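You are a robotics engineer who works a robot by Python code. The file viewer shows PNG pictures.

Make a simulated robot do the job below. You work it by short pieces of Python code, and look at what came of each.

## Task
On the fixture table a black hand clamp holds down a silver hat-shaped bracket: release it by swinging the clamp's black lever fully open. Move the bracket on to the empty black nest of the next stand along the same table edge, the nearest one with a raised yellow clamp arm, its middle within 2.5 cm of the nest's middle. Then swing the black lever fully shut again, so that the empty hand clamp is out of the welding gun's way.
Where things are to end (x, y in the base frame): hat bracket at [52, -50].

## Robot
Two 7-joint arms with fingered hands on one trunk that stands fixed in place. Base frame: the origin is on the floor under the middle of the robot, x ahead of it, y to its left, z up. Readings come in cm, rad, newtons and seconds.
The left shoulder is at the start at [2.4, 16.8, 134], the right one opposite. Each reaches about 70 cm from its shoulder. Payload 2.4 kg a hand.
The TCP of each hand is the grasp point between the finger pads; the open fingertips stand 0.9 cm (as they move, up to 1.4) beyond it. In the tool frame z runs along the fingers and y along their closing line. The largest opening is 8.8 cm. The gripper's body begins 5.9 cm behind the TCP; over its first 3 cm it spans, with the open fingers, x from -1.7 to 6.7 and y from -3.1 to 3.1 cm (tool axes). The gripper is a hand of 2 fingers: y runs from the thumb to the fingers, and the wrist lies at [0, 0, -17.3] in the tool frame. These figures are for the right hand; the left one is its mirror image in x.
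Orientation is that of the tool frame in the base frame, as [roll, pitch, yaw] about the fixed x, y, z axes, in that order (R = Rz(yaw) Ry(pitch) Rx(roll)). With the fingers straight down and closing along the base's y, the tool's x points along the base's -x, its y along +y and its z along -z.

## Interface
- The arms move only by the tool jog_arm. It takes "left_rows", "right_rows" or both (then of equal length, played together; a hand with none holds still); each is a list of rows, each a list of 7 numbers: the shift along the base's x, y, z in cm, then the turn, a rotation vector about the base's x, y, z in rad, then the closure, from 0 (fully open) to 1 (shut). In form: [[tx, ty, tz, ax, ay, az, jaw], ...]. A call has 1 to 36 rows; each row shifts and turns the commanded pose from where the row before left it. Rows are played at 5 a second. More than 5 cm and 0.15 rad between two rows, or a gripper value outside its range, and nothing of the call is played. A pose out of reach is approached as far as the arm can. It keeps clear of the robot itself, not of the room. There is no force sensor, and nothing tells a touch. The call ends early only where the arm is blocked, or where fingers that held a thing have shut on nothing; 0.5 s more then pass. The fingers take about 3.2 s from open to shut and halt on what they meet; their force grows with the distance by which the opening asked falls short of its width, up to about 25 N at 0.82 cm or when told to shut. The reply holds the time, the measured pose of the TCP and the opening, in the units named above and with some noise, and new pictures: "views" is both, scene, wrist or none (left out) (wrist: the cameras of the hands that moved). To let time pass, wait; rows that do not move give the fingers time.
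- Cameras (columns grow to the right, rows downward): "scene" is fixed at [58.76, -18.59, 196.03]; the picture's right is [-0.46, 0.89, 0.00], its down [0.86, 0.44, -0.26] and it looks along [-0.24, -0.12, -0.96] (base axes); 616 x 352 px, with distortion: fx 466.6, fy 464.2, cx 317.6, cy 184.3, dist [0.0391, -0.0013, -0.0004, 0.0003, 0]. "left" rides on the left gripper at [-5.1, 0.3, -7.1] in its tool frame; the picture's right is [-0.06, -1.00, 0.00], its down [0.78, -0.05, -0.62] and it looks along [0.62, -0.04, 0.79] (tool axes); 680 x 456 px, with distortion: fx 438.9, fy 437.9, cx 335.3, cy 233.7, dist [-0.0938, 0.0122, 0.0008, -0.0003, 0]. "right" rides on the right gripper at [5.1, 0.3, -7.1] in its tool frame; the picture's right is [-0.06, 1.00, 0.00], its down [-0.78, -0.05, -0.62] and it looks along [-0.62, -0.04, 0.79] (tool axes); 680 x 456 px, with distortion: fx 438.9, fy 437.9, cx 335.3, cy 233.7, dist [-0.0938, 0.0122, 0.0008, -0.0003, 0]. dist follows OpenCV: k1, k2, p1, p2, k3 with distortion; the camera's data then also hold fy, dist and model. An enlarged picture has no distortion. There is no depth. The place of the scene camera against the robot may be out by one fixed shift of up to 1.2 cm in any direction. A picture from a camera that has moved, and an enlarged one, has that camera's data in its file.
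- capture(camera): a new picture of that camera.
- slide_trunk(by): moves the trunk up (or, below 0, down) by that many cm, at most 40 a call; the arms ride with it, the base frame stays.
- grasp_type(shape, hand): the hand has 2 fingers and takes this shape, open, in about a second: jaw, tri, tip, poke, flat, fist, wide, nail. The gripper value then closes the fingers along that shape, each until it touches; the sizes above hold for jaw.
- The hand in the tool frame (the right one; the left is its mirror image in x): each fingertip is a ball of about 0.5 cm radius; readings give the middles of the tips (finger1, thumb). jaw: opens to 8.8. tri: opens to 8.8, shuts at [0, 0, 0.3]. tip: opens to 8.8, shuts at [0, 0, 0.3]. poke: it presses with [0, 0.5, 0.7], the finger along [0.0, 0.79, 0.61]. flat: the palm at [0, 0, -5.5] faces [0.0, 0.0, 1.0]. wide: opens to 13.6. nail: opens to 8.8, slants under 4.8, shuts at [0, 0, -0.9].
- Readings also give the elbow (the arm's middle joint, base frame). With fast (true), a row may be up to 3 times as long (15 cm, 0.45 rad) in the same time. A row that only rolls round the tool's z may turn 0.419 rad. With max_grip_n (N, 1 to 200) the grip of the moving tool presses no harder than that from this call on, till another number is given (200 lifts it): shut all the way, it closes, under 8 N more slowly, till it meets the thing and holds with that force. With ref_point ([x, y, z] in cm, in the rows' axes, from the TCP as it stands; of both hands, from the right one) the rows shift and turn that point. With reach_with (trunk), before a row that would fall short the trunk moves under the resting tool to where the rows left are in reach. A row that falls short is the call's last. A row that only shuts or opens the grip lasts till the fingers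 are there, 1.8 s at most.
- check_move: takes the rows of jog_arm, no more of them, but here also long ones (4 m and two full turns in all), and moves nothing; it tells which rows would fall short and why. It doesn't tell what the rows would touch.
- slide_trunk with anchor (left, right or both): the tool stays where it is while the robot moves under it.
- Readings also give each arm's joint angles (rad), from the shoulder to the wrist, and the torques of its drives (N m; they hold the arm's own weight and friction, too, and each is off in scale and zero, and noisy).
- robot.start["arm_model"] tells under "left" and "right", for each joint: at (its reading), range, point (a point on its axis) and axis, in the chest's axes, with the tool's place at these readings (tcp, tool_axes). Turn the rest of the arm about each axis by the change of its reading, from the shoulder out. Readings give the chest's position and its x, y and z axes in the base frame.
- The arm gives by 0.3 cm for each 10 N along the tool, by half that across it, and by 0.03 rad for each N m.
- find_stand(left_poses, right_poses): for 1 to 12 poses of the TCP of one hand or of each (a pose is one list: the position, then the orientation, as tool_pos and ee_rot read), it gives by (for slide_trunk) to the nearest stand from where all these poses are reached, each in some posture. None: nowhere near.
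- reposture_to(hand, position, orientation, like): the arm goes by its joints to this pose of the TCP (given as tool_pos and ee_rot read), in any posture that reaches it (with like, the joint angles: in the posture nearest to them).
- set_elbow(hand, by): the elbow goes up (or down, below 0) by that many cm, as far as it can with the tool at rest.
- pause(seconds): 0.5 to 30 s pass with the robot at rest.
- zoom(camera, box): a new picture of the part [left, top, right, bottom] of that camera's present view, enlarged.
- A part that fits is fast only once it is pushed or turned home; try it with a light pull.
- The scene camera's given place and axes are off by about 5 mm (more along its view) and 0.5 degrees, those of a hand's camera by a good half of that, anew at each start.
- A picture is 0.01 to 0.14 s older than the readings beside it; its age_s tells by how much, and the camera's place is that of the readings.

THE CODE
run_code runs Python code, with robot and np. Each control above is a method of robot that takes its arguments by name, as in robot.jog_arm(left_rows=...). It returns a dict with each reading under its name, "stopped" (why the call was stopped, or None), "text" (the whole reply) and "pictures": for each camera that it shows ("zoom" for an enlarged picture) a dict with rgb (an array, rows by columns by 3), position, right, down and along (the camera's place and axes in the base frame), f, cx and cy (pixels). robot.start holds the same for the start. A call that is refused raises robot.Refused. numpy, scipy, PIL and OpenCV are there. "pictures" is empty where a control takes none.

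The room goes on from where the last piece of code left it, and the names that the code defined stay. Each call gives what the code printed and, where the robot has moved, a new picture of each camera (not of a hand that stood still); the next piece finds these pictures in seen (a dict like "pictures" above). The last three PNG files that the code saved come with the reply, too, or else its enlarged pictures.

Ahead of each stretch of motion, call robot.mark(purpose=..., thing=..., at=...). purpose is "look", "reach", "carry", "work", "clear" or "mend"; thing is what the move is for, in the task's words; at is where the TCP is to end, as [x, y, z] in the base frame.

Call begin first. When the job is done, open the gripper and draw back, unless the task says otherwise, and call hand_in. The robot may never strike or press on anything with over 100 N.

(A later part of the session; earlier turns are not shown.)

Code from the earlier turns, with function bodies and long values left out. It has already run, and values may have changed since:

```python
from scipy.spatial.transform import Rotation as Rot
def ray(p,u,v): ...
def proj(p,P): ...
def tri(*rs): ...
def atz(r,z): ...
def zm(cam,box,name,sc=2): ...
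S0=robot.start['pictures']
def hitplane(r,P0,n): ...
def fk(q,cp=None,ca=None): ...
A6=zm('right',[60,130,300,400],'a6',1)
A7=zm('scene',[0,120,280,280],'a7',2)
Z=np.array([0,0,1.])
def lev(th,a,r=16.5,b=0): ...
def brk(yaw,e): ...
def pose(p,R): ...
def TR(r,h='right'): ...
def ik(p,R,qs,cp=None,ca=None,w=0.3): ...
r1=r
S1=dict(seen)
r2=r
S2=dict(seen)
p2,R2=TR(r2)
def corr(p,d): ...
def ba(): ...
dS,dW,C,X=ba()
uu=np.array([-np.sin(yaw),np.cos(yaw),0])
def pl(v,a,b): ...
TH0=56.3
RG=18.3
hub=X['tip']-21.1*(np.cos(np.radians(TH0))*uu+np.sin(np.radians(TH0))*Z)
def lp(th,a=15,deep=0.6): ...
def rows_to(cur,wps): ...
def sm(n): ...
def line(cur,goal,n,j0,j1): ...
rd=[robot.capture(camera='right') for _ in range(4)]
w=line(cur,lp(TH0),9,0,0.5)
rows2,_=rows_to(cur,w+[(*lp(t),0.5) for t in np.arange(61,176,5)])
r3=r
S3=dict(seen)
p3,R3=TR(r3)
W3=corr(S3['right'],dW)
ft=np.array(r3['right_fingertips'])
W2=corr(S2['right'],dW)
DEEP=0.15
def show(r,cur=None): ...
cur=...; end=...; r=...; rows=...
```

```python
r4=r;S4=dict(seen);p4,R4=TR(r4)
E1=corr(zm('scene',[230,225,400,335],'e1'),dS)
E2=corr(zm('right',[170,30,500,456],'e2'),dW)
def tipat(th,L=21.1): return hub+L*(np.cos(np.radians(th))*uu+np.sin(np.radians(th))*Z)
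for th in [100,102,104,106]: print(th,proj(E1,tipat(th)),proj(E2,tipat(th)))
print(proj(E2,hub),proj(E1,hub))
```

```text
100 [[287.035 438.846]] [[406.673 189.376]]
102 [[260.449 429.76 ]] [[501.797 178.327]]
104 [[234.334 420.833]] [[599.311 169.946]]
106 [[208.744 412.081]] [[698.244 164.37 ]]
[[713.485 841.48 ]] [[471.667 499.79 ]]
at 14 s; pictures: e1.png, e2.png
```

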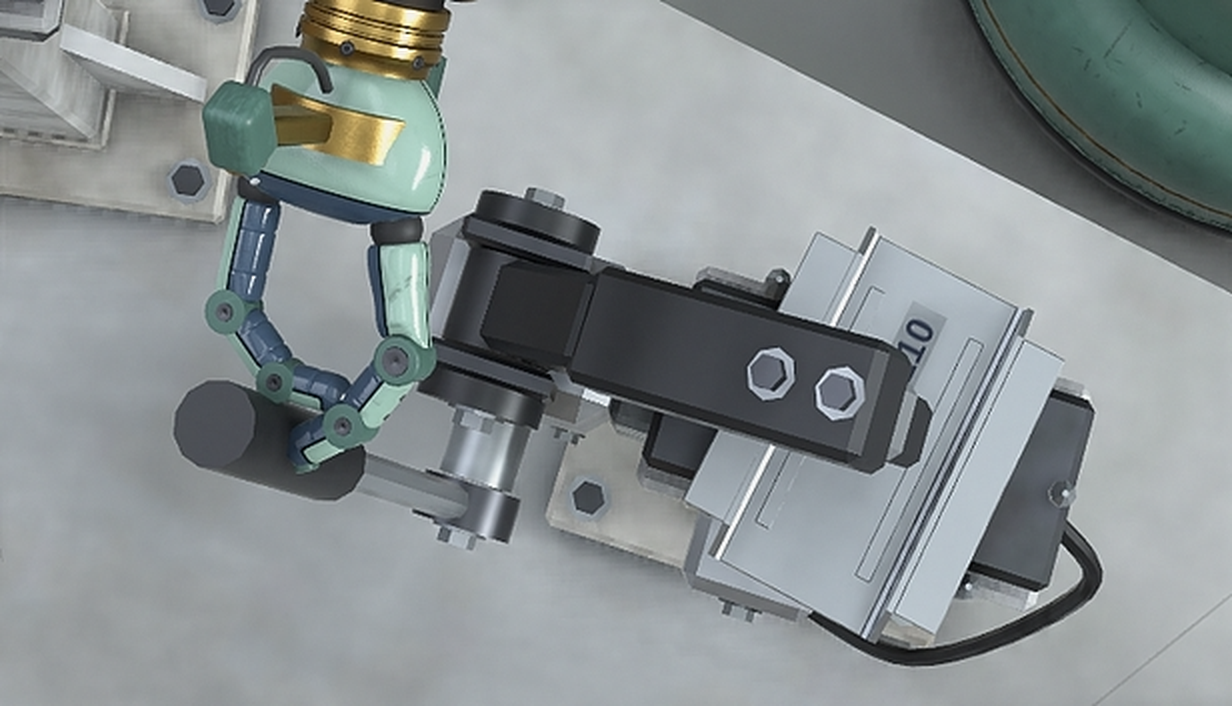

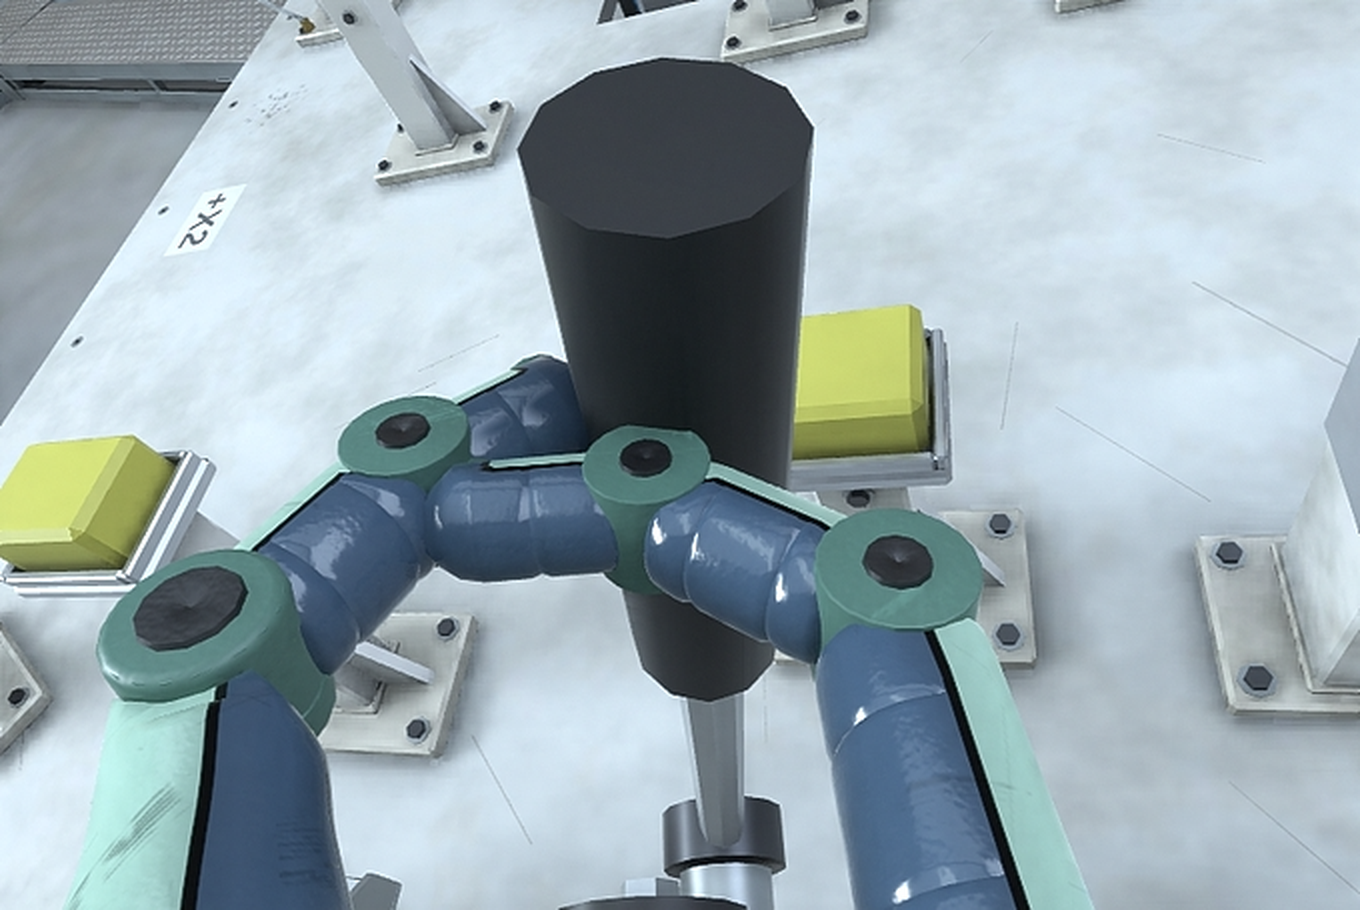

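```python
t2,e=tri(ray(E1,216,424),ray(E2,666,147));print(t2,e)
h2,e=tri(ray(E1,474,510),ray(E2,724,843),ray(C['B1'],884,398),ray(W3,348,441));print(h2,e)
d=X['tip']-t2;print('yaw',np.degrees(np.arctan2(d[1],d[0]))-90,np.linalg.norm(X['tip']-h2),np.linalg.norm(t2-h2))
yaw=np.radians(10.0);ax=np.array([np.cos(yaw),np.sin(yaw),0]);uu=np.array([-np.sin(yaw),np.cos(yaw),0])
ah=X['hubbolt']
for al in [10,14,18,22,26,30,34]:
    Ra=Rot.from_rotvec(ax*np.radians(al)).as_matrix()
    print(al,proj(E1,ah+Ra@(X['bolt1']-ah)),proj(E1,ah+Ra@(X['bolt2']-ah)))
c7=corr(A7,dS);c6=corr(A6,dW)
yh,e=tri(ray(c7,593,248),ray(c6,290,190));print(yh,e)
yp,e=tri(ray(c7,525,260),ray(c6,298,355));print(yp,e)
uM=np.array([-np.sin(np.radians(19.7)),np.cos(np.radians(19.7)),0]);d=yp-yh;print(d@uM,d[2],np.degrees(np.arctan2(d[2],d@uM)))
print('brass',tri(ray(C['A4'],1010,450),ray(C['A3'],1085,185)))
print('cable',tri(ray(c7,1108,412),ray(corr(S0['right'],dW),328,120)))
print('plate fR',tri(ray(C['A4'],885,555),ray(C['A3'],1108,530)))
print('white block corner',tri(ray(corr(S1['right'],dW),517,154),ray(W2,627,69)))
E3=corr(zm('scene',[0,230,230,352],'e3'),dS)
```

```text
[ 60.78  -29.679 119.928] [0.02739313377308632, 0.027393133773075284]
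[ 59.851 -24.253  99.23 ] [0.2330053713334712, 0.18857538377181823, 0.12257453818867198, 0.10134696718304273]
yaw 9.865610836671266 21.433157629853046 21.41727447635009
10 [[827.804 398.218]] [[900.75  420.954]]
14 [[814.346 392.332]] [[887.087 414.627]]
18 [[799.065 385.923]] [[871.142 407.628]]
22 [[782.016 379.021]] [[852.958 399.985]]
26 [[763.273 371.659]] [[832.597 391.729]]
30 [[742.926 363.877]] [[810.145 382.904]]
34 [[721.081 355.719]] [[785.707 373.554]]
[ 52.296 -61.763 109.538] [0.06910725781828139, 0.06910725781830848]
[ 54.737 -58.079 121.229] [0.04539047021048915, 0.045390470210461796]
2.6453913150487134 11.691627717659998 77.25071765512442
brass (array([ 49.376, -43.112,  95.82 ]), [0.0012061087445196142, 0.0012061087445139815])
cable (array([ 46.443, -41.41 ,  93.843]), [0.07149080362394793, 0.07149080362396064])
plate fR (array([ 53.106, -42.654, 103.214]), [0.1510701798833053, 0.15107017988331164])
white block corner (array([ 85.517, -42.73 , 120.539]), [0.02906426222252063, 0.02906426222252218])
at 14 s; pictures: e3.png
```

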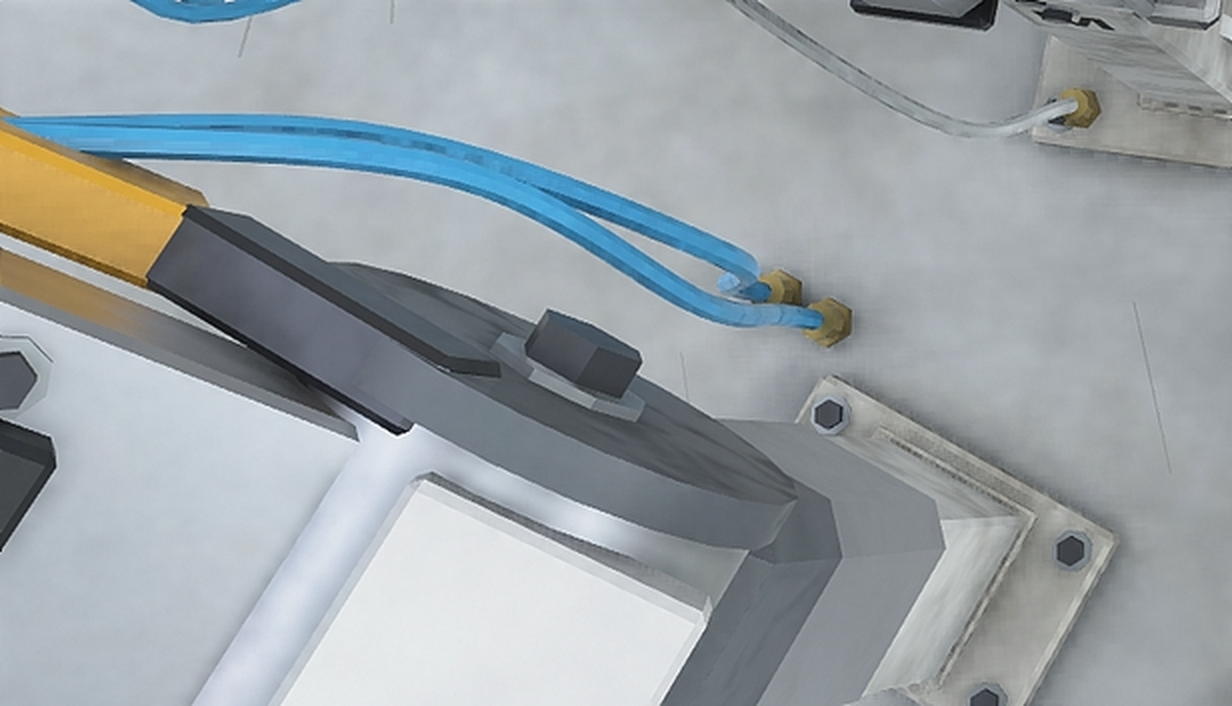

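```python
yaw=np.radians(9.9);ax=np.array([np.cos(yaw),np.sin(yaw),0]);uu=np.array([-np.sin(yaw),np.cos(yaw),0])
hub=np.array([59.85,-24.28,99.3]);LL=21.35
def ang(P): d=P-hub;return np.degrees(np.arctan2(d[2],d@uu))%360
TH0=ang(X['tip']);print(TH0,ang(t2))
HS=[]
for s in (1,-1):
    for y,z in [(0.9,.2),(2,-.9),(2.6,-1.9),(3.2,-3),(2.6,-4.6)]: HS.append((0,s*y,z,0.7))
    HS+= [(0,s*1.4,-7,1.8),(0,s*1.0,-8.3,1.8)]
HS+=[(-2.2,0,-6.2,1.0),(-2.2,0,-8.2,1.0),(5.3,.3,-7.3,1.7),(3,0,-7.5,1),(0,0,-10.5,2.3),(0,0,-13.5,3.2),(0,0,-17.3,4)]
HS=np.array(HS)
def sdbox(P,c,M,h):
    q=np.abs((P-c)@M)-h;return np.linalg.norm(np.maximum(q,0),axis=1)+np.minimum(q.max(1),0)
ML=np.stack([ax,uu,Z],1);ahc=ah+ax*((X['bolt1']-ah)@ax)
aM=np.array([uM[1],-uM[0],0]);MM=np.stack([aM,uM,Z],1);cM=np.array([51.87,-49.9,105.6])
def clear(p,R,als,S=HS):
    P=p+S[:,:3]@R.T;rr=S[:,3];o={}
    o['M']=(sdbox(P,np.array([51.87,-49.9,101]),MM,np.array([4,7,6.2]))-rr).min()
    o['house']=(sdbox(P,ahc-[0,0,4],ML,np.array([3.6,2.8,6.3]))-rr).min()
    m=99
    for al in als:
        Ma=Rot.from_rotvec(ax*np.radians(al)).as_matrix()@ML
        m=min(m,(sdbox(P,ahc+Ma@np.array([0,7.4,2.4]),Ma,np.array([1.6,6.8,1.3]))-rr).min(),(sdbox(P,ahc+Ma@np.array([0,11.6,-1.4]),Ma,np.array([1.2,1.2,2.6]))-rr).min())
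    o['arm']=m;return {k:round(float(v),1) for k,v in o.items()}
sh=fk(np.array(r4['right_joint angles']),r3['chest position'],r3['chest axes'])[2][1];print('shoulder',sh)
def lq(th,a,b,r=18.3,deep=1.5):
    p,R=lev(th,a,r,b);return p+deep*R[:,2],R
for th in [120,135,146,156,166,176,186]:
    amax=min(115,24.5*((th-TH0)/49)**2.3)
    print('th',th,'amax',round(amax))
    for a,b in [(15,0),(15,10),(15,20),(15,30),(15,40),(8,10),(8,20),(8,30),(22,20),(22,30)]:
        p,R=lq(th,a,b);W=p-17.3*R[:,2]
        print('   ',a,b,clear(p,R,np.linspace(30,amax,6)),'reach',round(np.linalg.norm(W-sh),1),W.round(1))
```

```text
56.54828594569436 104.87372686748691
shoulder [  3.37 -16.69 119.84]
th 120 amax 44
    15 0 {'M': 8.9, 'house': 7.6, 'arm': 7.5} reach 48.3 [ 46.7 -37.9 118.7]
    15 10 {'M': 9.7, 'house': 7.4, 'arm': 7.2} reach 47.2 [ 46.6 -35.6 120. ]
    15 20 {'M': 10.3, 'house': 7.4, 'arm': 7.0} reach 46.6 [ 46.9 -33.3 121.3]
    15 30 {'M': 10.4, 'house': 7.4, 'arm': 6.8} reach 46.6 [ 47.6 -31.1 122.5]
    15 40 {'M': 10.6, 'house': 7.6, 'arm': 6.6} reach 47.2 [ 48.8 -28.9 123.6]
    8 10 {'M': 9.4, 'house': 6.8, 'arm': 6.6} reach 46.3 [ 46.  -34.7 118.4]
    8 20 {'M': 10.3, 'house': 6.8, 'arm': 6.4} reach 45.7 [ 46.3 -32.3 119.7]
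    8 30 {'M': 10.4, 'house': 6.8, 'arm': 6.2} reach 45.7 [ 47.1 -30.  121. ]
    22 20 {'M': 10.4, 'house': 8.0, 'arm': 7.6} reach 47.7 [ 47.6 -34.3 122.8]
    22 30 {'M': 10.5, 'house': 8.1, 'arm': 7.4} reach 47.7 [ 48.3 -32.1 123.9]
th 135 amax 72
    15 0 {'M': 4.1, 'house': 8.9, 'arm': 8.6} reach 51.4 [ 47.5 -42.5 115.1]
    15 10 {'M': 5.5, 'house': 8.6, 'arm': 8.2} reach 50.2 [ 47.4 -40.6 117. ]
    15 20 {'M': 6.2, 'house': 8.4, 'arm': 7.8} reach 49.6 [ 47.8 -38.7 118.8]
    15 30 {'M': 7.1, 'house': 8.2, 'arm': 7.4} reach 49.5 [ 48.6 -36.8 120.5]
    15 40 {'M': 7.2, 'house': 8.1, 'arm': 6.4} reach 50.0 [ 49.9 -35.1 122.1]
    8 10 {'M': 5.2, 'house': 8.0, 'arm': 7.6} reach 49.2 [ 46.8 -39.3 115.7]
    8 20 {'M': 6.0, 'house': 7.8, 'arm': 7.2} reach 48.5 [ 47.2 -37.4 117.6]
    8 30 {'M': 6.9, 'house': 7.6, 'arm': 6.4} reach 48.5 [ 48.  -35.4 119.3]
    22 20 {'M': 6.5, 'house': 9.0, 'arm': 8.3} reach 50.9 [ 48.6 -40.  120. ]
    22 30 {'M': 7.2, 'house': 8.8, 'arm': 7.9} reach 50.9 [ 49.4 -38.2 121.6]
th 146 amax 98
    15 0 {'M': 0.6, 'house': 10.4, 'arm': 8.4} reach 53.6 [ 48.  -45.2 111.8]
    15 10 {'M': 2.5, 'house': 10.0, 'arm': 8.2} reach 52.5 [ 48.  -43.7 114. ]
    15 20 {'M': 3.5, 'house': 9.7, 'arm': 7.6} reach 51.9 [ 48.4 -42.2 116.1]
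    15 30 {'M': 4.3, 'house': 9.4, 'arm': 6.2} reach 51.8 [ 49.3 -40.6 118.1]
    15 40 {'M': 5.1, 'house': 9.2, 'arm': 4.4} reach 52.3 [ 50.6 -39.2 120. ]
    8 10 {'M': 1.9, 'house': 9.4, 'arm': 7.7} reach 51.3 [ 47.3 -42.2 113. ]
    8 20 {'M': 3.2, 'house': 9.1, 'arm': 6.6} reach 50.6 [ 47.8 -40.6 115.2]
    8 30 {'M': 4.1, 'house': 8.9, 'arm': 5.1} reach 50.6 [ 48.7 -39.  117.2]
    22 20 {'M': 3.8, 'house': 10.3, 'arm': 8.1} reach 53.3 [ 49.3 -43.7 117. ]
    22 30 {'M': 4.5, 'house': 10.0, 'arm': 7.2} reach 53.3 [ 50.1 -42.2 118.9]
th 156 amax 115
    15 0 {'M': -2.8, 'house': 11.8, 'arm': 8.3} reach 55.4 [ 48.3 -47.1 108.4]
    15 10 {'M': -0.6, 'house': 11.4, 'arm': 8.1} reach 54.4 [ 48.4 -46.  110.8]
    15 20 {'M': 1.1, 'house': 11.1, 'arm': 7.2} reach 53.9 [ 48.9 -44.8 113.2]
    15 30 {'M': 2.2, 'house': 10.8, 'arm': 5.6} reach 53.9 [ 49.8 -43.6 115.4]
    15 40 {'M': 3.1, 'house': 10.6, 'arm': 4.1} reach 54.4 [ 51.2 -42.5 117.4]
    8 10 {'M': -1.1, 'house': 10.9, 'arm': 7.7} reach 53.1 [ 47.7 -44.3 110.1]
    8 20 {'M': 0.7, 'house': 10.5, 'arm': 6.3} reach 52.6 [ 48.2 -43.1 112.5]
    8 30 {'M': 2.0, 'house': 10.2, 'arm': 4.7} reach 52.5 [ 49.2 -41.9 114.8]
    22 20 {'M': 1.4, 'house': 11.7, 'arm': 8.0} reach 55.4 [ 49.7 -46.4 113.7]
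    22 30 {'M': 2.4, 'house': 11.4, 'arm': 6.6} reach 55.4 [ 50.6 -45.3 115.8]
th 166 amax 115
    15 0 {'M': -5.9, 'house': 12.8, 'arm': 10.8} reach 57.2 [ 48.6 -48.3 104.7]
    15 10 {'M': -4.0, 'house': 12.6, 'arm': 10.7} reach 56.3 [ 48.7 -47.6 107.3]
    15 20 {'M': -2.1, 'house': 12.4, 'arm': 10.1} reach 55.8 [ 49.2 -46.9 109.8]
    15 30 {'M': -0.3, 'house': 12.2, 'arm': 8.7} reach 55.9 [ 50.2 -46.1 112.1]
    15 40 {'M': 1.2, 'house': 12.0, 'arm': 7.0} reach 56.4 [ 51.7 -45.4 114.2]
    8 10 {'M': -4.3, 'house': 12.0, 'arm': 10.2} reach 54.9 [ 48.  -45.9 106.9]
    8 20 {'M': -2.3, 'house': 11.8, 'arm': 9.1} reach 54.4 [ 48.6 -45.1 109.5]
    8 30 {'M': -0.5, 'house': 11.6, 'arm': 7.5} reach 54.5 [ 49.6 -44.3 111.8]
    22 20 {'M': -1.9, 'house': 13.0, 'arm': 10.6} reach 57.4 [ 50.1 -48.6 110. ]
    22 30 {'M': -0.2, 'house': 12.8, 'arm': 9.9} reach 57.5 [ 51.1 -47.9 112.3]
th 176 amax 115
    15 0 {'M': -6.1, 'house': 13.3, 'arm': 12.9} reach 58.7 [ 48.7 -48.9 100.9]
    15 10 {'M': -5.9, 'house': 13.2, 'arm': 12.5} reach 58.0 [ 48.9 -48.7 103.5]
    15 20 {'M': -5.4, 'house': 13.1, 'arm': 12.1} reach 57.6 [ 49.5 -48.4 106.1]
    15 30 {'M': -3.8, 'house': 13.1, 'arm': 11.7} reach 57.8 [ 50.6 -48.  108.5]
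    15 40 {'M': -2.2, 'house': 13.0, 'arm': 10.2} reach 58.4 [ 52.1 -47.6 110.6]
    8 10 {'M': -5.9, 'house': 12.6, 'arm': 12.0} reach 56.4 [ 48.2 -46.9 103.4]
    8 20 {'M': -5.4, 'house': 12.5, 'arm': 11.5} reach 56.1 [ 48.8 -46.6 106.1]
    8 30 {'M': -3.8, 'house': 12.5, 'arm': 10.3} reach 56.3 [ 49.9 -46.2 108.5]
    22 20 {'M': -5.2, 'house': 13.8, 'arm': 12.6} reach 59.3 [ 50.4 -50.1 106. ]
    22 30 {'M': -4.0, 'house': 13.7, 'arm': 12.2} reach 59.5 [ 51.4 -49.8 108.3]
th 186 amax 115
    15 0 {'M': -5.5, 'house': 13.2, 'arm': 14.2} reach 60.1 [ 48.6 -48.8  97. ]
    15 10 {'M': -6.0, 'house': 13.3, 'arm': 13.9} reach 59.4 [ 48.9 -49.1  99.6]
    15 20 {'M': -6.1, 'house': 13.4, 'arm': 13.6} reach 59.3 [ 49.6 -49.2 102.2]
    15 30 {'M': -6.7, 'house': 13.5, 'arm': 13.3} reach 59.5 [ 50.8 -49.3 104.5]
    15 40 {'M': -4.5, 'house': 13.6, 'arm': 13.1} reach 60.2 [ 52.3 -49.2 106.7]
    8 10 {'M': -6.0, 'house': 12.7, 'arm': 13.3} reach 57.9 [ 48.2 -47.3  99.9]
    8 20 {'M': -6.1, 'house': 12.8, 'arm': 13.0} reach 57.7 [ 49.  -47.4 102.5]
    8 30 {'M': -6.3, 'house': 12.9, 'arm': 12.7} reach 58.0 [ 50.1 -47.5 104.9]
    22 20 {'M': -6.4, 'house': 14.0, 'arm': 14.2} reach 61.0 [ 50.5 -50.9 101.8]
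    22 30 {'M': -7.1, 'house': 13.9, 'arm': 13.9} reach 61.2 [ 51.6 -50.9 104.1]
at 14 s; pictures: none, as the robot has not moved
```

```python
for th in [105,120,135,146,156,166,176,186]:
    amax=min(115,24.5*((th-TH0)/48.3)**2.3)
    out=[]
    for rr in [15,16.5]:
        best=None
        for a in range(-30,21,5):
            for b in range(0,51,5):
                p,R=lq(th,a,b,rr);W=p-17.3*R[:,2];d=np.linalg.norm(W-sh)
                if d>51:continue
                c=clear(p,R,np.linspace(24,amax,6));m=min(c.values())
                if best is None or m>best[0]:best=(m,rr,a,b,c,round(d,1))
        print(th,round(amax),best)
```

```text
105 25 (3.8, 15, 20, 0, {'M': 12.2, 'house': 4.5, 'arm': 3.8}, np.float64(45.4))
105 25 (5.3, 16.5, 20, 0, {'M': 12.8, 'house': 6.0, 'arm': 5.3}, np.float64(45.6))
120 46 (4.8, 15, 20, 0, {'M': 7.9, 'house': 4.8, 'arm': 4.8}, np.float64(48.1))
120 46 (6.2, 16.5, 20, 0, {'M': 8.5, 'house': 6.2, 'arm': 6.2}, np.float64(48.5))
135 75 (5.3, 15, 20, 15, {'M': 5.4, 'house': 5.8, 'arm': 5.3}, np.float64(49.5))
135 75 (6.2, 16.5, 20, 25, {'M': 6.4, 'house': 7.0, 'arm': 6.2}, np.float64(49.7))
146 101 (3.8, 15, 15, 25, {'M': 3.8, 'house': 6.5, 'arm': 4.1}, np.float64(50.3))
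146 101 (4.0, 16.5, 15, 30, {'M': 4.0, 'house': 7.7, 'arm': 4.3}, np.float64(51.0))
156 115 (2.4, 15, 0, 25, {'M': 2.4, 'house': 5.7, 'arm': 2.7}, np.float64(49.6))
156 115 (2.3, 16.5, -10, 25, {'M': 2.4, 'house': 4.8, 'arm': 2.3}, np.float64(49.3))
166 115 (1.8, 15, -10, 35, {'M': 1.9, 'house': 4.0, 'arm': 1.8}, np.float64(50.3))
166 115 (1.5, 16.5, -15, 35, {'M': 1.5, 'house': 4.1, 'arm': 1.9}, np.float64(50.7))
176 115 (1.4, 15, -20, 35, {'M': 1.4, 'house': 2.5, 'arm': 1.6}, np.float64(50.9))
176 115 (0.2, 16.5, -30, 20, {'M': 0.2, 'house': 2.2, 'arm': 2.8}, np.float64(51.0))
186 115 None
186 115 None
at 14 s; pictures: none, as the robot has not moved
```

```python
RG=15.5;DEEP=1.1
def sched(th): return np.interp(th,[56,105,120,135,146,156,166,176],[15,15,13,10,5,-2,-10,-20]),np.interp(th,[56,105,120,135,146,156,166,176],[0,0,8,18,25,28,35,35])
def ls(th): return lq(th,*sched(th),RG,DEEP)
robot.mark(purpose='mend',thing="the clamp's black lever",at=[float(v) for v in ls(105)[0]])
m1=lq(104.5,15,18.3,-0.7)
w=line(cur,m1,3,0.85,0.6)+[(*m1,0.55)]
rows,end=rows_to(cur,w)
r=robot.jog_arm(right_rows=rows,views='wrist');cur=end;show(r,cur)
```

```text
Traceback (most recent call last):
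  File "code24", line 9, in <module>
    r=robot.jog_arm(right_rows=rows,views='wrist');cur=end;show(r,cur)
Refused: row 1 steps farther than a row can; nothing moved
at 14 s; pictures: scene
```

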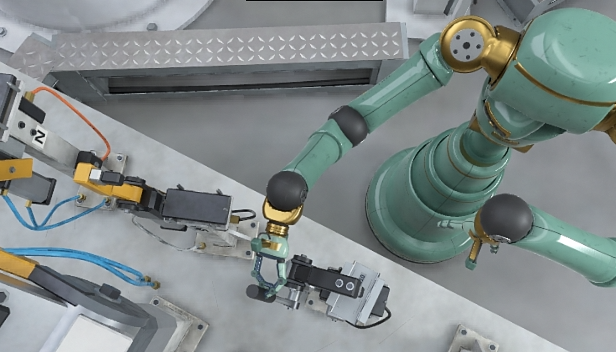

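```python
def go(w,maxd,**k):
    global cur,r
    rows,end=rows_to(cur,w)
    L=sum(np.linalg.norm(x[:3]) for x in rows)
    assert L<=maxd,('path too long',L)
    r=robot.jog_arm(right_rows=rows,**k);cur=end;show(r,cur);return r
m1=lq(104.5,15,0,r=18.0,deep=-0.9)
go(line(cur,m1,3,0.85,0.6)+[(*m1,0.55)],2,views='wrist');
```

```text
t 15.2 stop None pos [ 59.33 -29.   117.08] w 4.01 tips [[0.0, 0.08, -0.4], [0.01, -2.17, 0.3]]
  q [0.913, 0.56, -0.065, 1.438, 0.848, -0.991, 1.6] tau [5.05, 3.46, 1.87, 0.79, -0.31, 0.75, 0.06] chest [1.46, -0.08, 120.08]
  err tool [ 0.003 -0.036 -0.471] rot [-0.002  0.005  0.001]
  hand angle 104.38544181074961
at 15 s; pictures: scene, right
```

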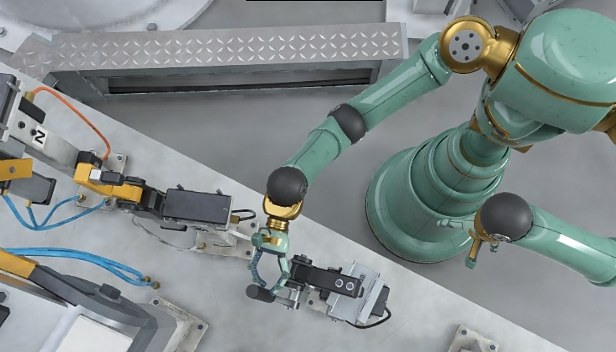

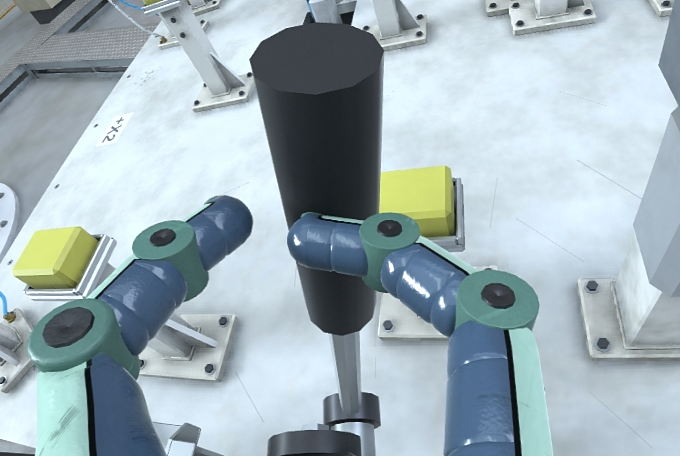

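```python
m2=lq(104.8,15,0,r=17.3,deep=-2.4)
go(line(cur,m2,3,0.55,0.55),2,views='wrist');
```

```text
t 16.2 stop None pos [ 58.34 -29.48 116.66] w 4.05 tips [[-0.01, 2.52, 0.32], [0.07, -2.53, 0.31]]
  q [0.855, 0.583, -0.037, 1.51, 0.857, -1.005, 1.621] tau [5.13, 3.89, 1.85, 2.34, 0.06, 0.36, 0.0] chest [1.79, -0.13, 120.04]
  err tool [ 0.085  0.268 -0.087] rot [-0.005  0.002 -0.002]
  hand angle 105.64884332915273
at 16 s; pictures: scene, right
```

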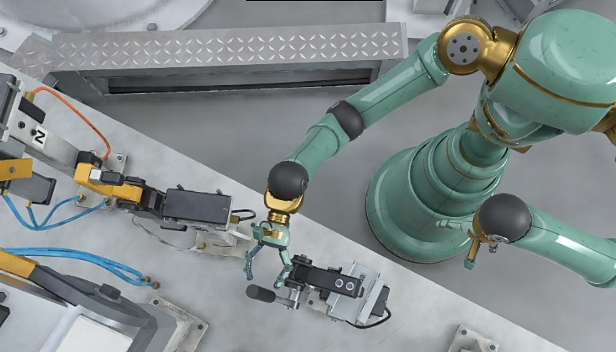

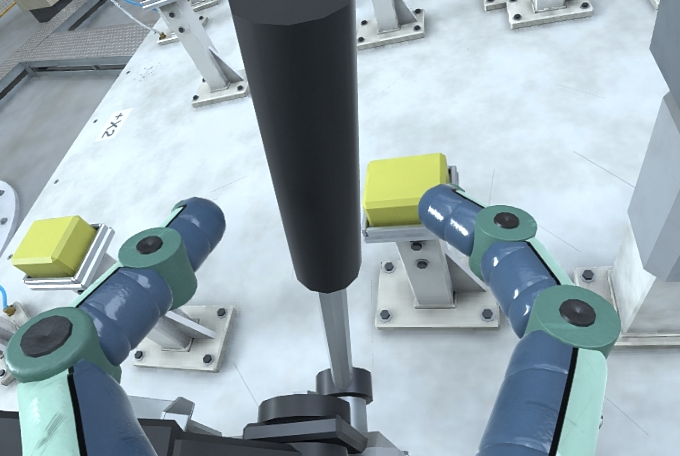

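```python
go(line(cur,ls(104.9),5,0.55,0.62)+[(*ls(104.9),0.82)],6);
tp=np.array(r['right_fingertips'])
if tp[0,1]>0.9 and tp[1,1]<-0.9:
    robot.mark(purpose='work',thing="swing the clamp's black lever fully open",at=[float(v) for v in ls(146)[0]])
    go([(*ls(t),0.82) for t in 104.9+30.1*sm(9)],10,views='wrist');
def levang(px,cam):
    return ang(hitplane(ray(cam,*px),hub,ax))
F1=corr(zm('scene',[190,210,400,335],'f1'),dS)
```

```text
t 18.8 stop None pos [ 61.62 -28.07 113.86] w 1.53 tips [[0.04, 1.33, 0.38], [0.02, -1.45, 0.3]]
  q [0.904, 0.504, -0.089, 1.34, 0.836, -0.899, 1.539] tau [5.48, 3.32, 1.91, 3.05, 0.1, 0.27, 0.01] chest [1.79, -0.12, 120.04]
  err tool [-0.096  0.158  0.056] rot [-0.002 -0.    -0.003]
  hand angle 105.50012238397095
t 21.1 stop None pos [ 62.76 -34.55 110.16] w 1.27 tips [[0.04, 1.33, 0.38], [0.0, -1.19, 0.35]]
  q [0.948, 0.468, 0.044, 1.11, 0.7, -0.887, 1.97] tau [3.22, 5.97, 2.0, -0.67, -0.79, -0.78, 0.05] chest [1.73, 0.07, 119.95]
  err tool [-0.134 -0.504 -0.068] rot [-0.003 -0.    -0.004]
  hand angle 134.35280111402324
at 21 s; pictures: scene, right, f1.png
```

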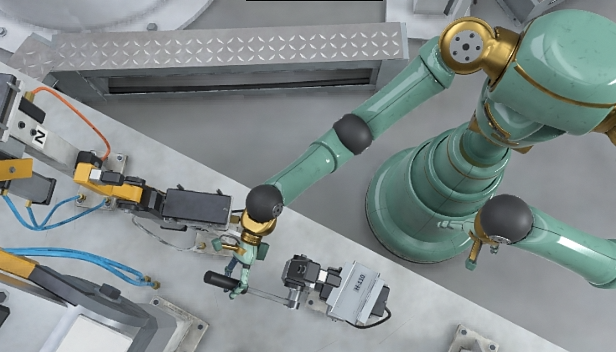

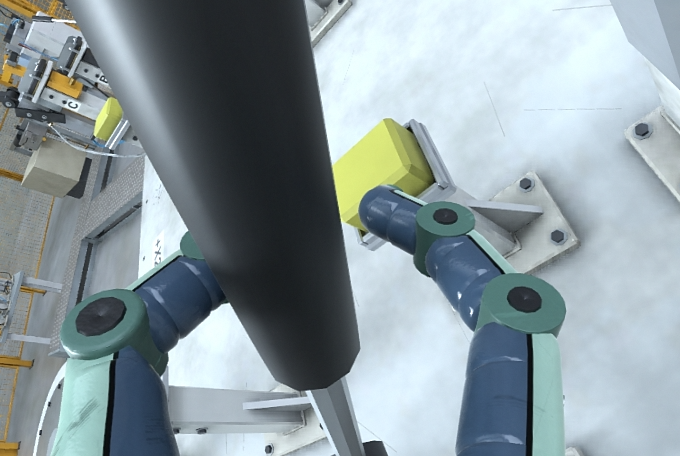

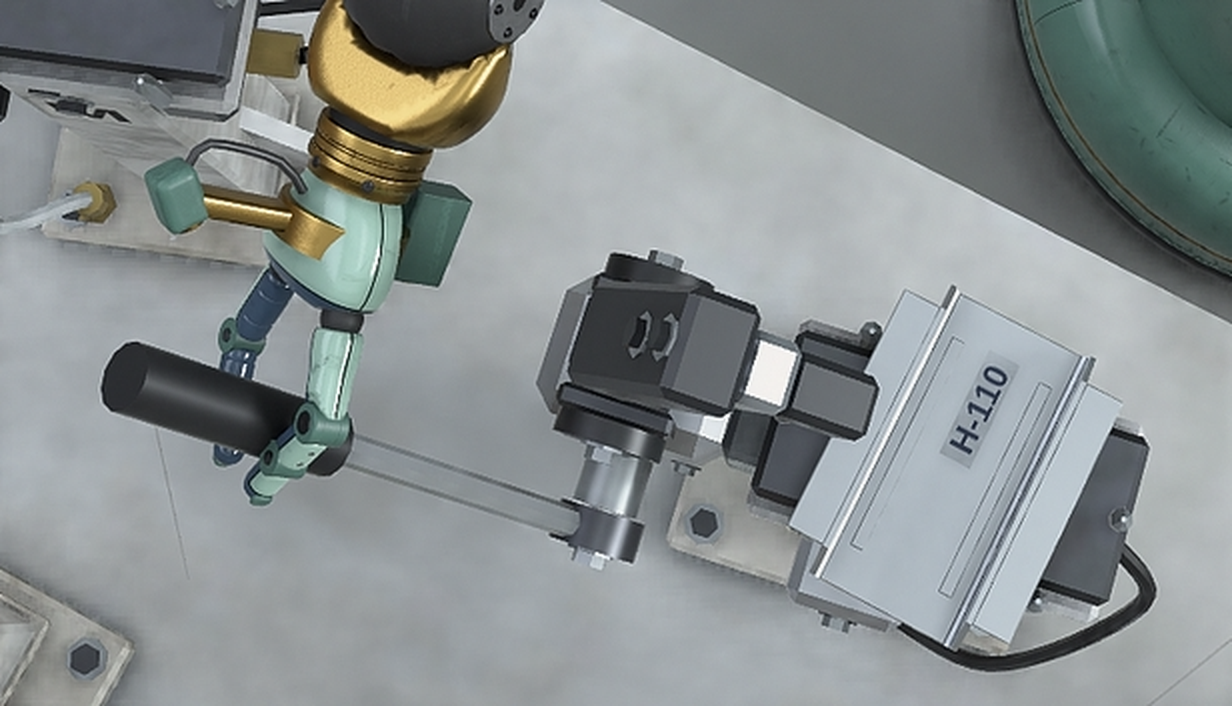

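```python
r5=r
print('lever',levang((124,377),F1),hitplane(ray(F1,124,377),hub,ax))
for th in [128,130,132,134]: print(th,proj(F1,tipat(th,LL)))
for al in [55,60,65,70,75]:
    Ra=Rot.from_rotvec(ax*np.radians(al)).as_matrix()
    print(al,proj(F1,ah+Ra@(X['bolt1']-ah)),proj(F1,ah+Ra@(X['bolt2']-ah)))
def jac(rr):
    q=np.array(rr['right_joint angles']);a=(rr['chest position'],rr['chest axes'])
    def pts(q):
        p,R,js=fk(q,*a);return np.array([p,js[3],js[5],p+R[:,0]*10])
    P=pts(q);return np.array([(pts(q+1e-4*np.eye(7)[i])-P)/1e-4/100 for i in range(7)])
free=[robot.start,r1,r2,r3]
A=np.concatenate([np.c_[jac(x)[:,:,2],np.eye(7)] for x in free]);b=np.concatenate([x['right_joint torques'] for x in free])
gw=np.linalg.lstsq(A,b,rcond=None)[0];print(gw,np.std(A@gw-b))
def force(rr):
    J=jac(rr);t=np.array(rr['right_joint torques'])-np.c_[J[:,:,2],np.eye(7)]@gw
    wt=np.array([1,1,1.5,1.5,4,4,4.])
    return np.linalg.lstsq(J[:,0,:]*wt[:,None],t*wt,rcond=None)[0]
for x in free+[r4,r5]: F=force(x);print(F,ML.T@F)
```

```text
lever 125.52637037746864 [ 62.178 -37.62  118.266]
128 [[152.575 386.219]]
130 [[138.082 381.443]]
132 [[124.432 376.939]]
134 [[111.634 372.71 ]]
55 [[702.945 356.693]] [[741.313 364.983]]
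60 [[672.18  346.423]] [[704.774 352.607]]
65 [[641.019 336.232]] [[667.455 340.23 ]]
70 [[609.797 326.229]] [[629.781 327.994]]
75 [[578.849 316.521]] [[592.18  316.039]]
[ 4.643 14.518 12.15  -3.785 -2.24   0.636  0.085  0.087  0.013  0.234
  0.201] 0.24411145788341315
[-0.814 -0.035  0.154] [-0.807  0.106  0.154]
[-0.98  -0.552  0.387] [-1.06  -0.376  0.387]
[ 1.394  0.057 -0.   ] [ 1.383 -0.184 -0.   ]
[-1.297  0.001  0.011] [-1.277  0.224  0.011]
[10.614 -6.213 -2.368] [ 9.388 -7.946 -2.368]
[-3.783 -5.746 -6.779] [-4.714 -5.01  -6.779]
at 21 s; pictures: none, as the robot has not moved
```

```python
def tanv(th): return -np.sin(np.radians(th))*uu+np.cos(np.radians(th))*Z
thc=135
go([(*ls(t),0.82) for t in thc+13*sm(5)],5);thc=148
F=force(r);print('F',F,'tan',F@tanv(thc))
F2=corr(zm('scene',[170,200,400,335],'f2'),dS)
for th in range(140,152,2): print(th,proj(F2,tipat(th,LL)))
for al in [75,80,85,90,95]:
    Ra=Rot.from_rotvec(ax*np.radians(al)).as_matrix()
    print(al,proj(F2,ah+Ra@(X['bolt1']-ah)),proj(F2,ah+Ra@(X['bolt2']-ah)))
```

```text
t 22.6 stop None pos [ 63.22 -36.54 107.7 ] w 1.96 tips [[0.04, 1.33, 0.38], [0.02, -1.97, 0.4]]
  q [0.979, 0.433, 0.089, 1.0, 0.565, -0.866, 2.18] tau [0.32, 9.55, 3.69, -5.02, -1.6, -1.75, 0.15] chest [1.74, 0.47, 119.99]
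  err tool [-0.247 -0.902 -0.172] rot [-0.002  0.003 -0.01 ]
  hand angle 146.42885658764442
F [ -7.301 -12.233 -13.807] tan 17.429528842713665
140 [[169.948 387.088]]
142 [[161.294 384.207]]
144 [[153.437 381.584]]
146 [[146.374 379.219]]
148 [[140.098 377.109]]
150 [[134.603 375.253]]
75 [[633.242 345.268]] [[645.583 344.822]]
80 [[605.151 336.649]] [[611.237 334.139]]
85 [[577.912 328.487]] [[577.74  323.958]]
90 [[551.803 320.862]] [[545.456 314.388]]
95 [[527.078 313.846]] [[514.724 305.526]]
at 23 s; pictures: scene, right, f2.png
```

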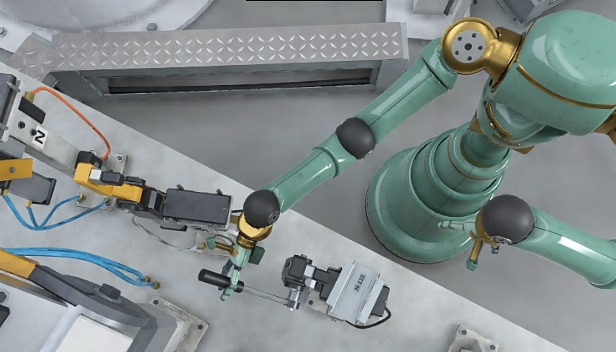

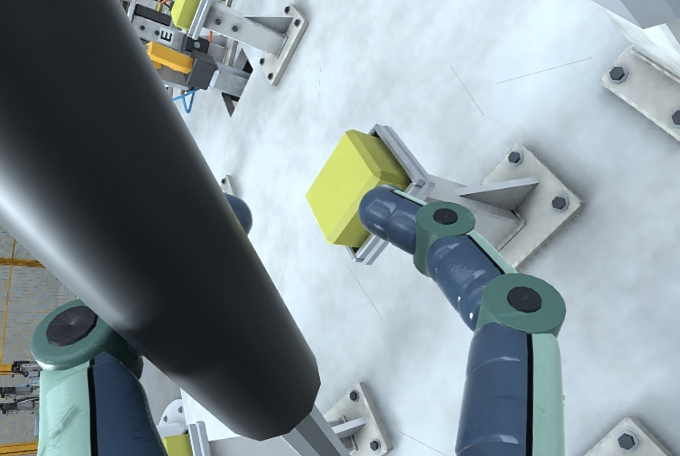

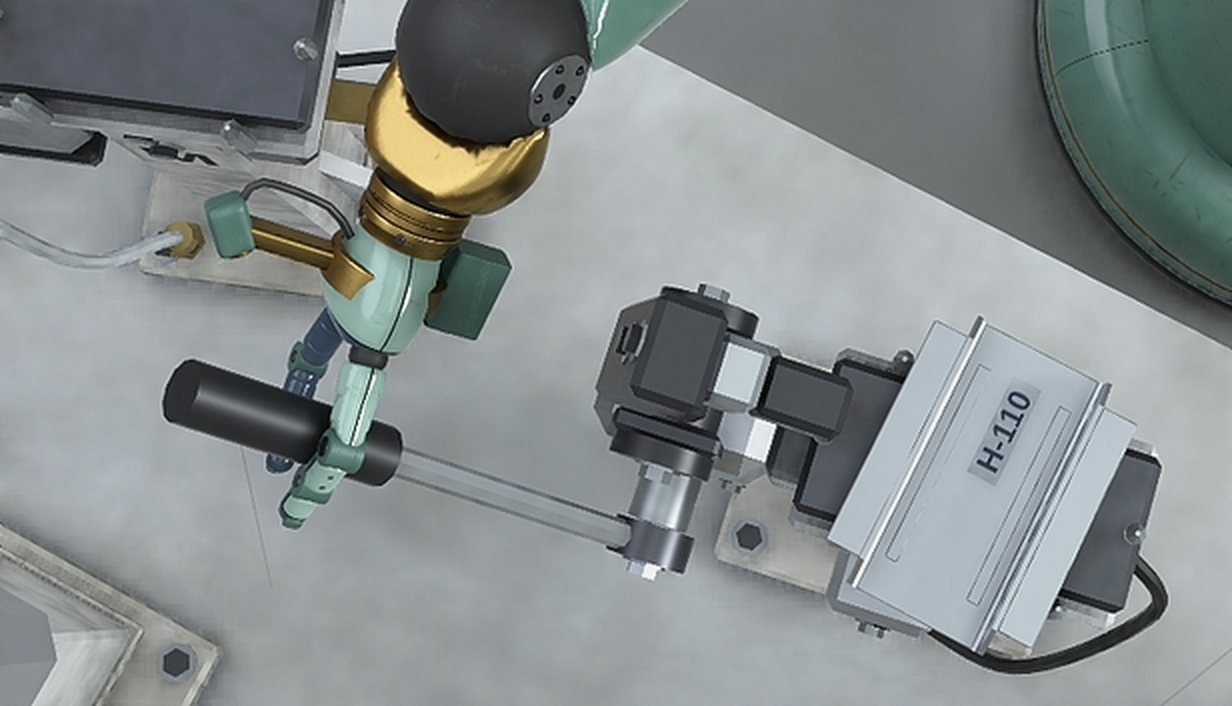

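```python
G0=corr(zm('scene',[190,245,350,315],'g0'),dS)
go([(*lq(t,*sched(148),RG,DEEP),0.82) for t in thc+4*sm(3)],2);thc=152
F=force(r);print('F',F,'tan',F@tanv(138))
G1=corr(zm('scene',[190,245,350,315],'g1'),dS)
for th in range(136,146,2): print(th,proj(G1,tipat(th,LL)))
```

```text
t 24.2 stop stopped in row 3 (right hand): the arm was blocked; the commanded pose is now the measured one pos [ 63.79 -36.32 107.76] w 1.71 tips [[0.03, 1.46, 0.35], [0.04, -1.13, 0.06]]
  q [1.018, 0.419, 0.094, 0.946, 0.555, -0.873, 2.211] tau [1.05, 10.07, 4.11, -2.69, -1.28, -1.02, 0.18] chest [1.79, 0.43, 119.97]
  err tool [-0.355 -2.214 -0.174] rot [-0.02   0.019 -0.018]
  hand angle 145.99078800558155
F [ -9.039 -11.474  -9.474] tan 13.563474024549057
136 [[101.893 315.727]]
138 [[ 86.733 310.701]]
140 [[ 72.755 306.058]]
142 [[ 59.96  301.799]]
144 [[ 48.344 297.921]]
at 24 s; pictures: scene, right, g0.png, g1.png
```

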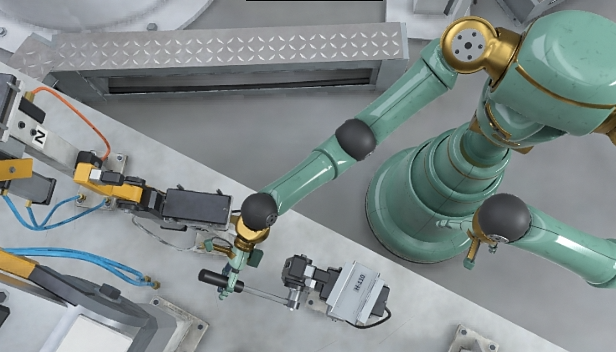

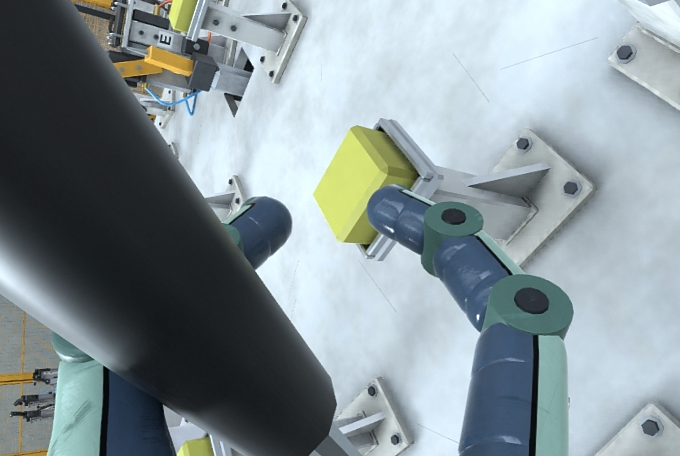

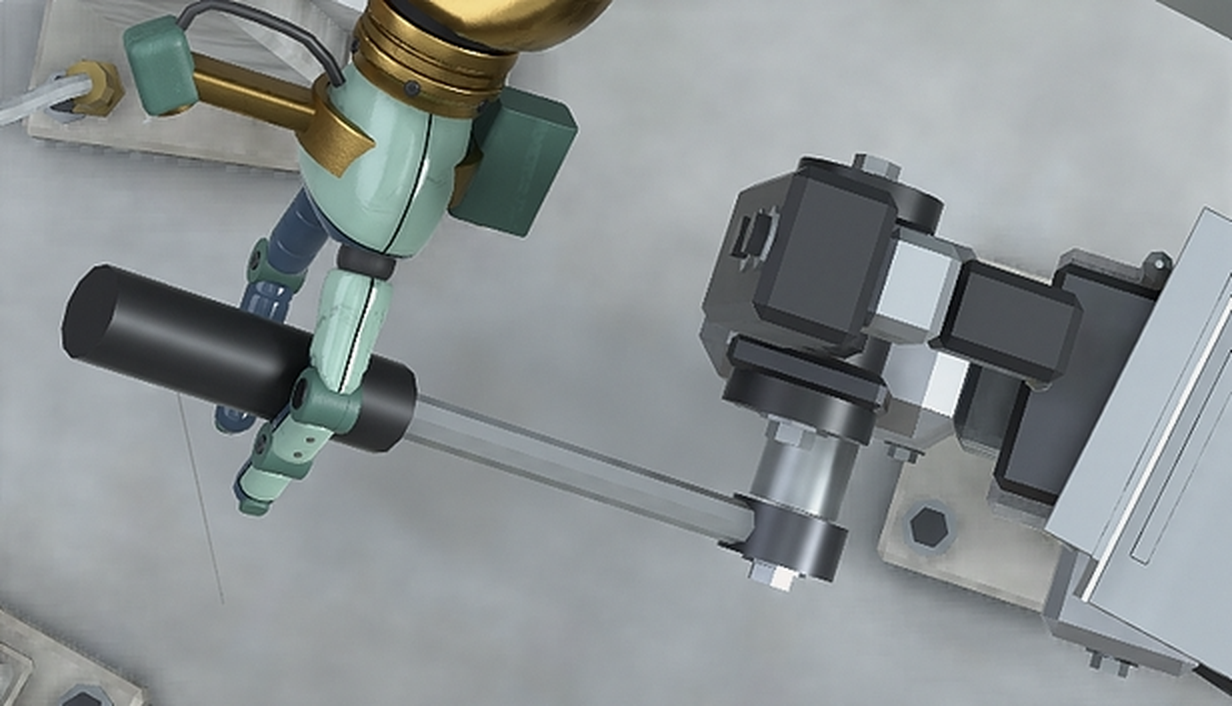

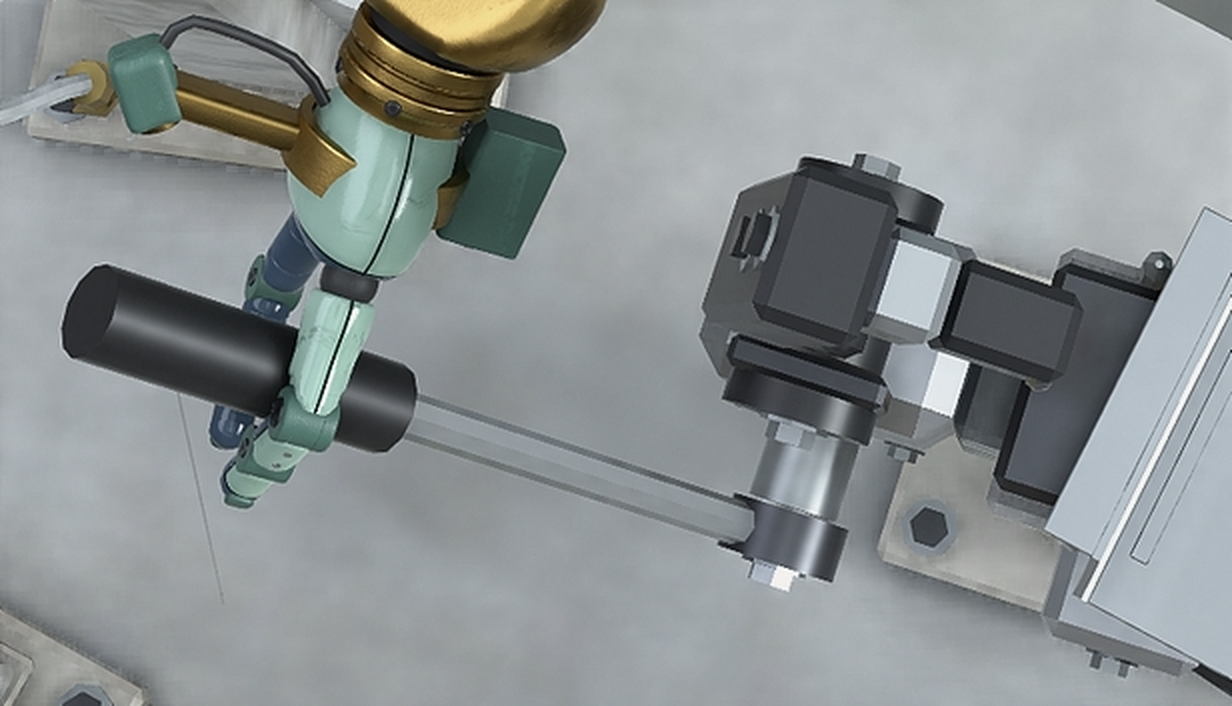

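```python
TH1=137.6
cur=TR(r)
robot.mark(purpose='clear',thing="the clamp's black lever",at=[56,-39,112])
r=robot.grasp_type(shape='wide',hand='right');show(r,cur);print(force(r))
from scipy.interpolate import CubicSpline,PchipInterpolator
from scipy.spatial.transform import RotationSpline
def spline(keys,n,js):
    P=np.array([k[0] for k in keys]);Rs=Rot.from_matrix([k[1] for k in keys])
    d=np.r_[0,np.cumsum(np.linalg.norm(np.diff(P,axis=0),axis=1)+8*(Rs[1:]*Rs[:-1].inv()).magnitude())];d/=d[-1]
    cs=CubicSpline(d,P,bc_type='natural');rv=PchipInterpolator(d,(Rs*Rs[0].inv()).as_rotvec())
    return [(cs(s),(Rot.from_rotvec(rv(s))*Rs[0]).as_matrix(),float(np.interp(s,d,js))) for s in sm(n)]
def hs(op):
    y=op/2+.55;S=[]
    for s in(1,-1):
        for f in np.linspace(0,1,6): S.append((0,s*max(2+(y-2)*min(1,f*1.25),2),-6+f*(6.3 if op<9.5 else 5.5),0.7))
    return np.array(S+[tuple(h) for h in HS if h[2]<-5.5])
cB=np.mean([X[k] for k in['flnL','flnR','flfL','flfR']],0);print(cB)
EB=35;RB=brk(0,EB);pB=cB-[0,0,0.1]+0.4*RB[:,2];preB=pB-6*RB[:,2]+[0,0,1.5];print(pB,preB)
Rm=lq(130,10,18)[1]
keys=[cur,(np.array([57,-37.5,111.5]),lq(141,5,24)[1]),(np.array([47.5,-35.5,113]),lq(118,18,8)[1]),(np.array([44,-24,111.5]),brk(0,32)),(preB,RB)]
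w=spline(keys,22,[0,0,0.15,0.24,0.24])
for P,R,j in w: print(P.round(1),round(j,2),clear(P,R,[76],hs(13.6*(1-j))))
rows,_=rows_to(cur,w);print(np.abs(np.linalg.norm(np.array(rows)[:,3:6],axis=1)).max())
print(robot.check_move(right_rows=rows)['text'])
```

```text
t 25.1 stop None pos [ 63.65 -36.87 107.26] w 13.51 tips [[-0.03, 7.14, -1.14], [0.08, -7.05, -1.22]]
  q [1.005, 0.421, 0.103, 0.949, 0.576, -0.869, 2.192] tau [5.79, 2.38, 0.93, 3.71, 0.1, 0.19, 0.01] chest [1.9, -0.22, 119.96]
  err tool [0.218 0.72  0.082] rot [ 0.008 -0.01   0.005]
  hand angle 148.62983705382396
[-0.886  0.023 -0.129]
[ 52.212 -14.113 104.177]
[ 52.54  -14.113 103.848] [ 47.625 -14.113 108.789]
[ 63.6 -36.4 107.9] 0.0 {'M': 4.8, 'house': 5.5, 'arm': 5.1}
[ 62.9 -36.5 108.3] 0.0 {'M': 4.5, 'house': 5.7, 'arm': 5.2}
[ 61.9 -36.7 108.9] 0.0 {'M': 3.8, 'house': 5.9, 'arm': 5.3}
[ 60.6 -37.  109.7] 0.0 {'M': 2.5, 'house': 6.2, 'arm': 5.7}
[ 58.9 -37.3 110.6] 0.0 {'M': 1.0, 'house': 6.6, 'arm': 6.1}
[ 57.  -37.5 111.5] 0.0 {'M': -0.8, 'house': 7.1, 'arm': 5.9}
[ 54.8 -37.6 112.2] 0.03 {'M': -0.3, 'house': 8.1, 'arm': 5.4}
[ 52.5 -37.4 112.7] 0.07 {'M': 0.6, 'house': 9.3, 'arm': 4.6}
[ 50.2 -36.9 112.9] 0.1 {'M': 1.6, 'house': 8.7, 'arm': 4.5}
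[ 48.1 -35.9 113. ] 0.14 {'M': 2.9, 'house': 8.5, 'arm': 5.5}
[ 46.4 -34.4 113. ] 0.16 {'M': 4.6, 'house': 8.7, 'arm': 6.6}
[ 45.  -32.3 112.8] 0.18 {'M': 6.9, 'house': 8.5, 'arm': 7.5}
[ 44.2 -29.9 112.5] 0.2 {'M': 9.4, 'house': 8.1, 'arm': 8.2}
[ 43.8 -27.3 112.1] 0.22 {'M': 11.9, 'house': 7.9, 'arm': 8.3}
[ 43.9 -24.7 111.6] 0.24 {'M': 14.2, 'house': 8.1, 'arm': 8.2}
[ 44.4 -22.2 111.1] 0.24 {'M': 16.2, 'house': 7.0, 'arm': 8.2}
[ 45.1 -19.9 110.5] 0.24 {'M': 17.9, 'house': 5.8, 'arm': 7.2}
[ 45.9 -18.  109.9] 0.24 {'M': 19.4, 'house': 4.6, 'arm': 6.7}
[ 46.6 -16.4 109.5] 0.24 {'M': 20.6, 'house': 3.9, 'arm': 6.7}
[ 47.1 -15.1 109.1] 0.24 {'M': 21.5, 'house': 3.9, 'arm': 6.7}
[ 47.5 -14.4 108.9] 0.24 {'M': 22.1, 'house': 4.0, 'arm': 6.7}
[ 47.6 -14.1 108.8] 0.24 {'M': 22.3, 'house': 4.1, 'arm': 6.7}
0.13765422296422844
every row is in reach
right fingertips at the last pose, as now bent (base frame): [[46.5, -21.8, 108.9], [46.5, -7.5, 109.1]]
at 25 s; pictures: scene, right
```

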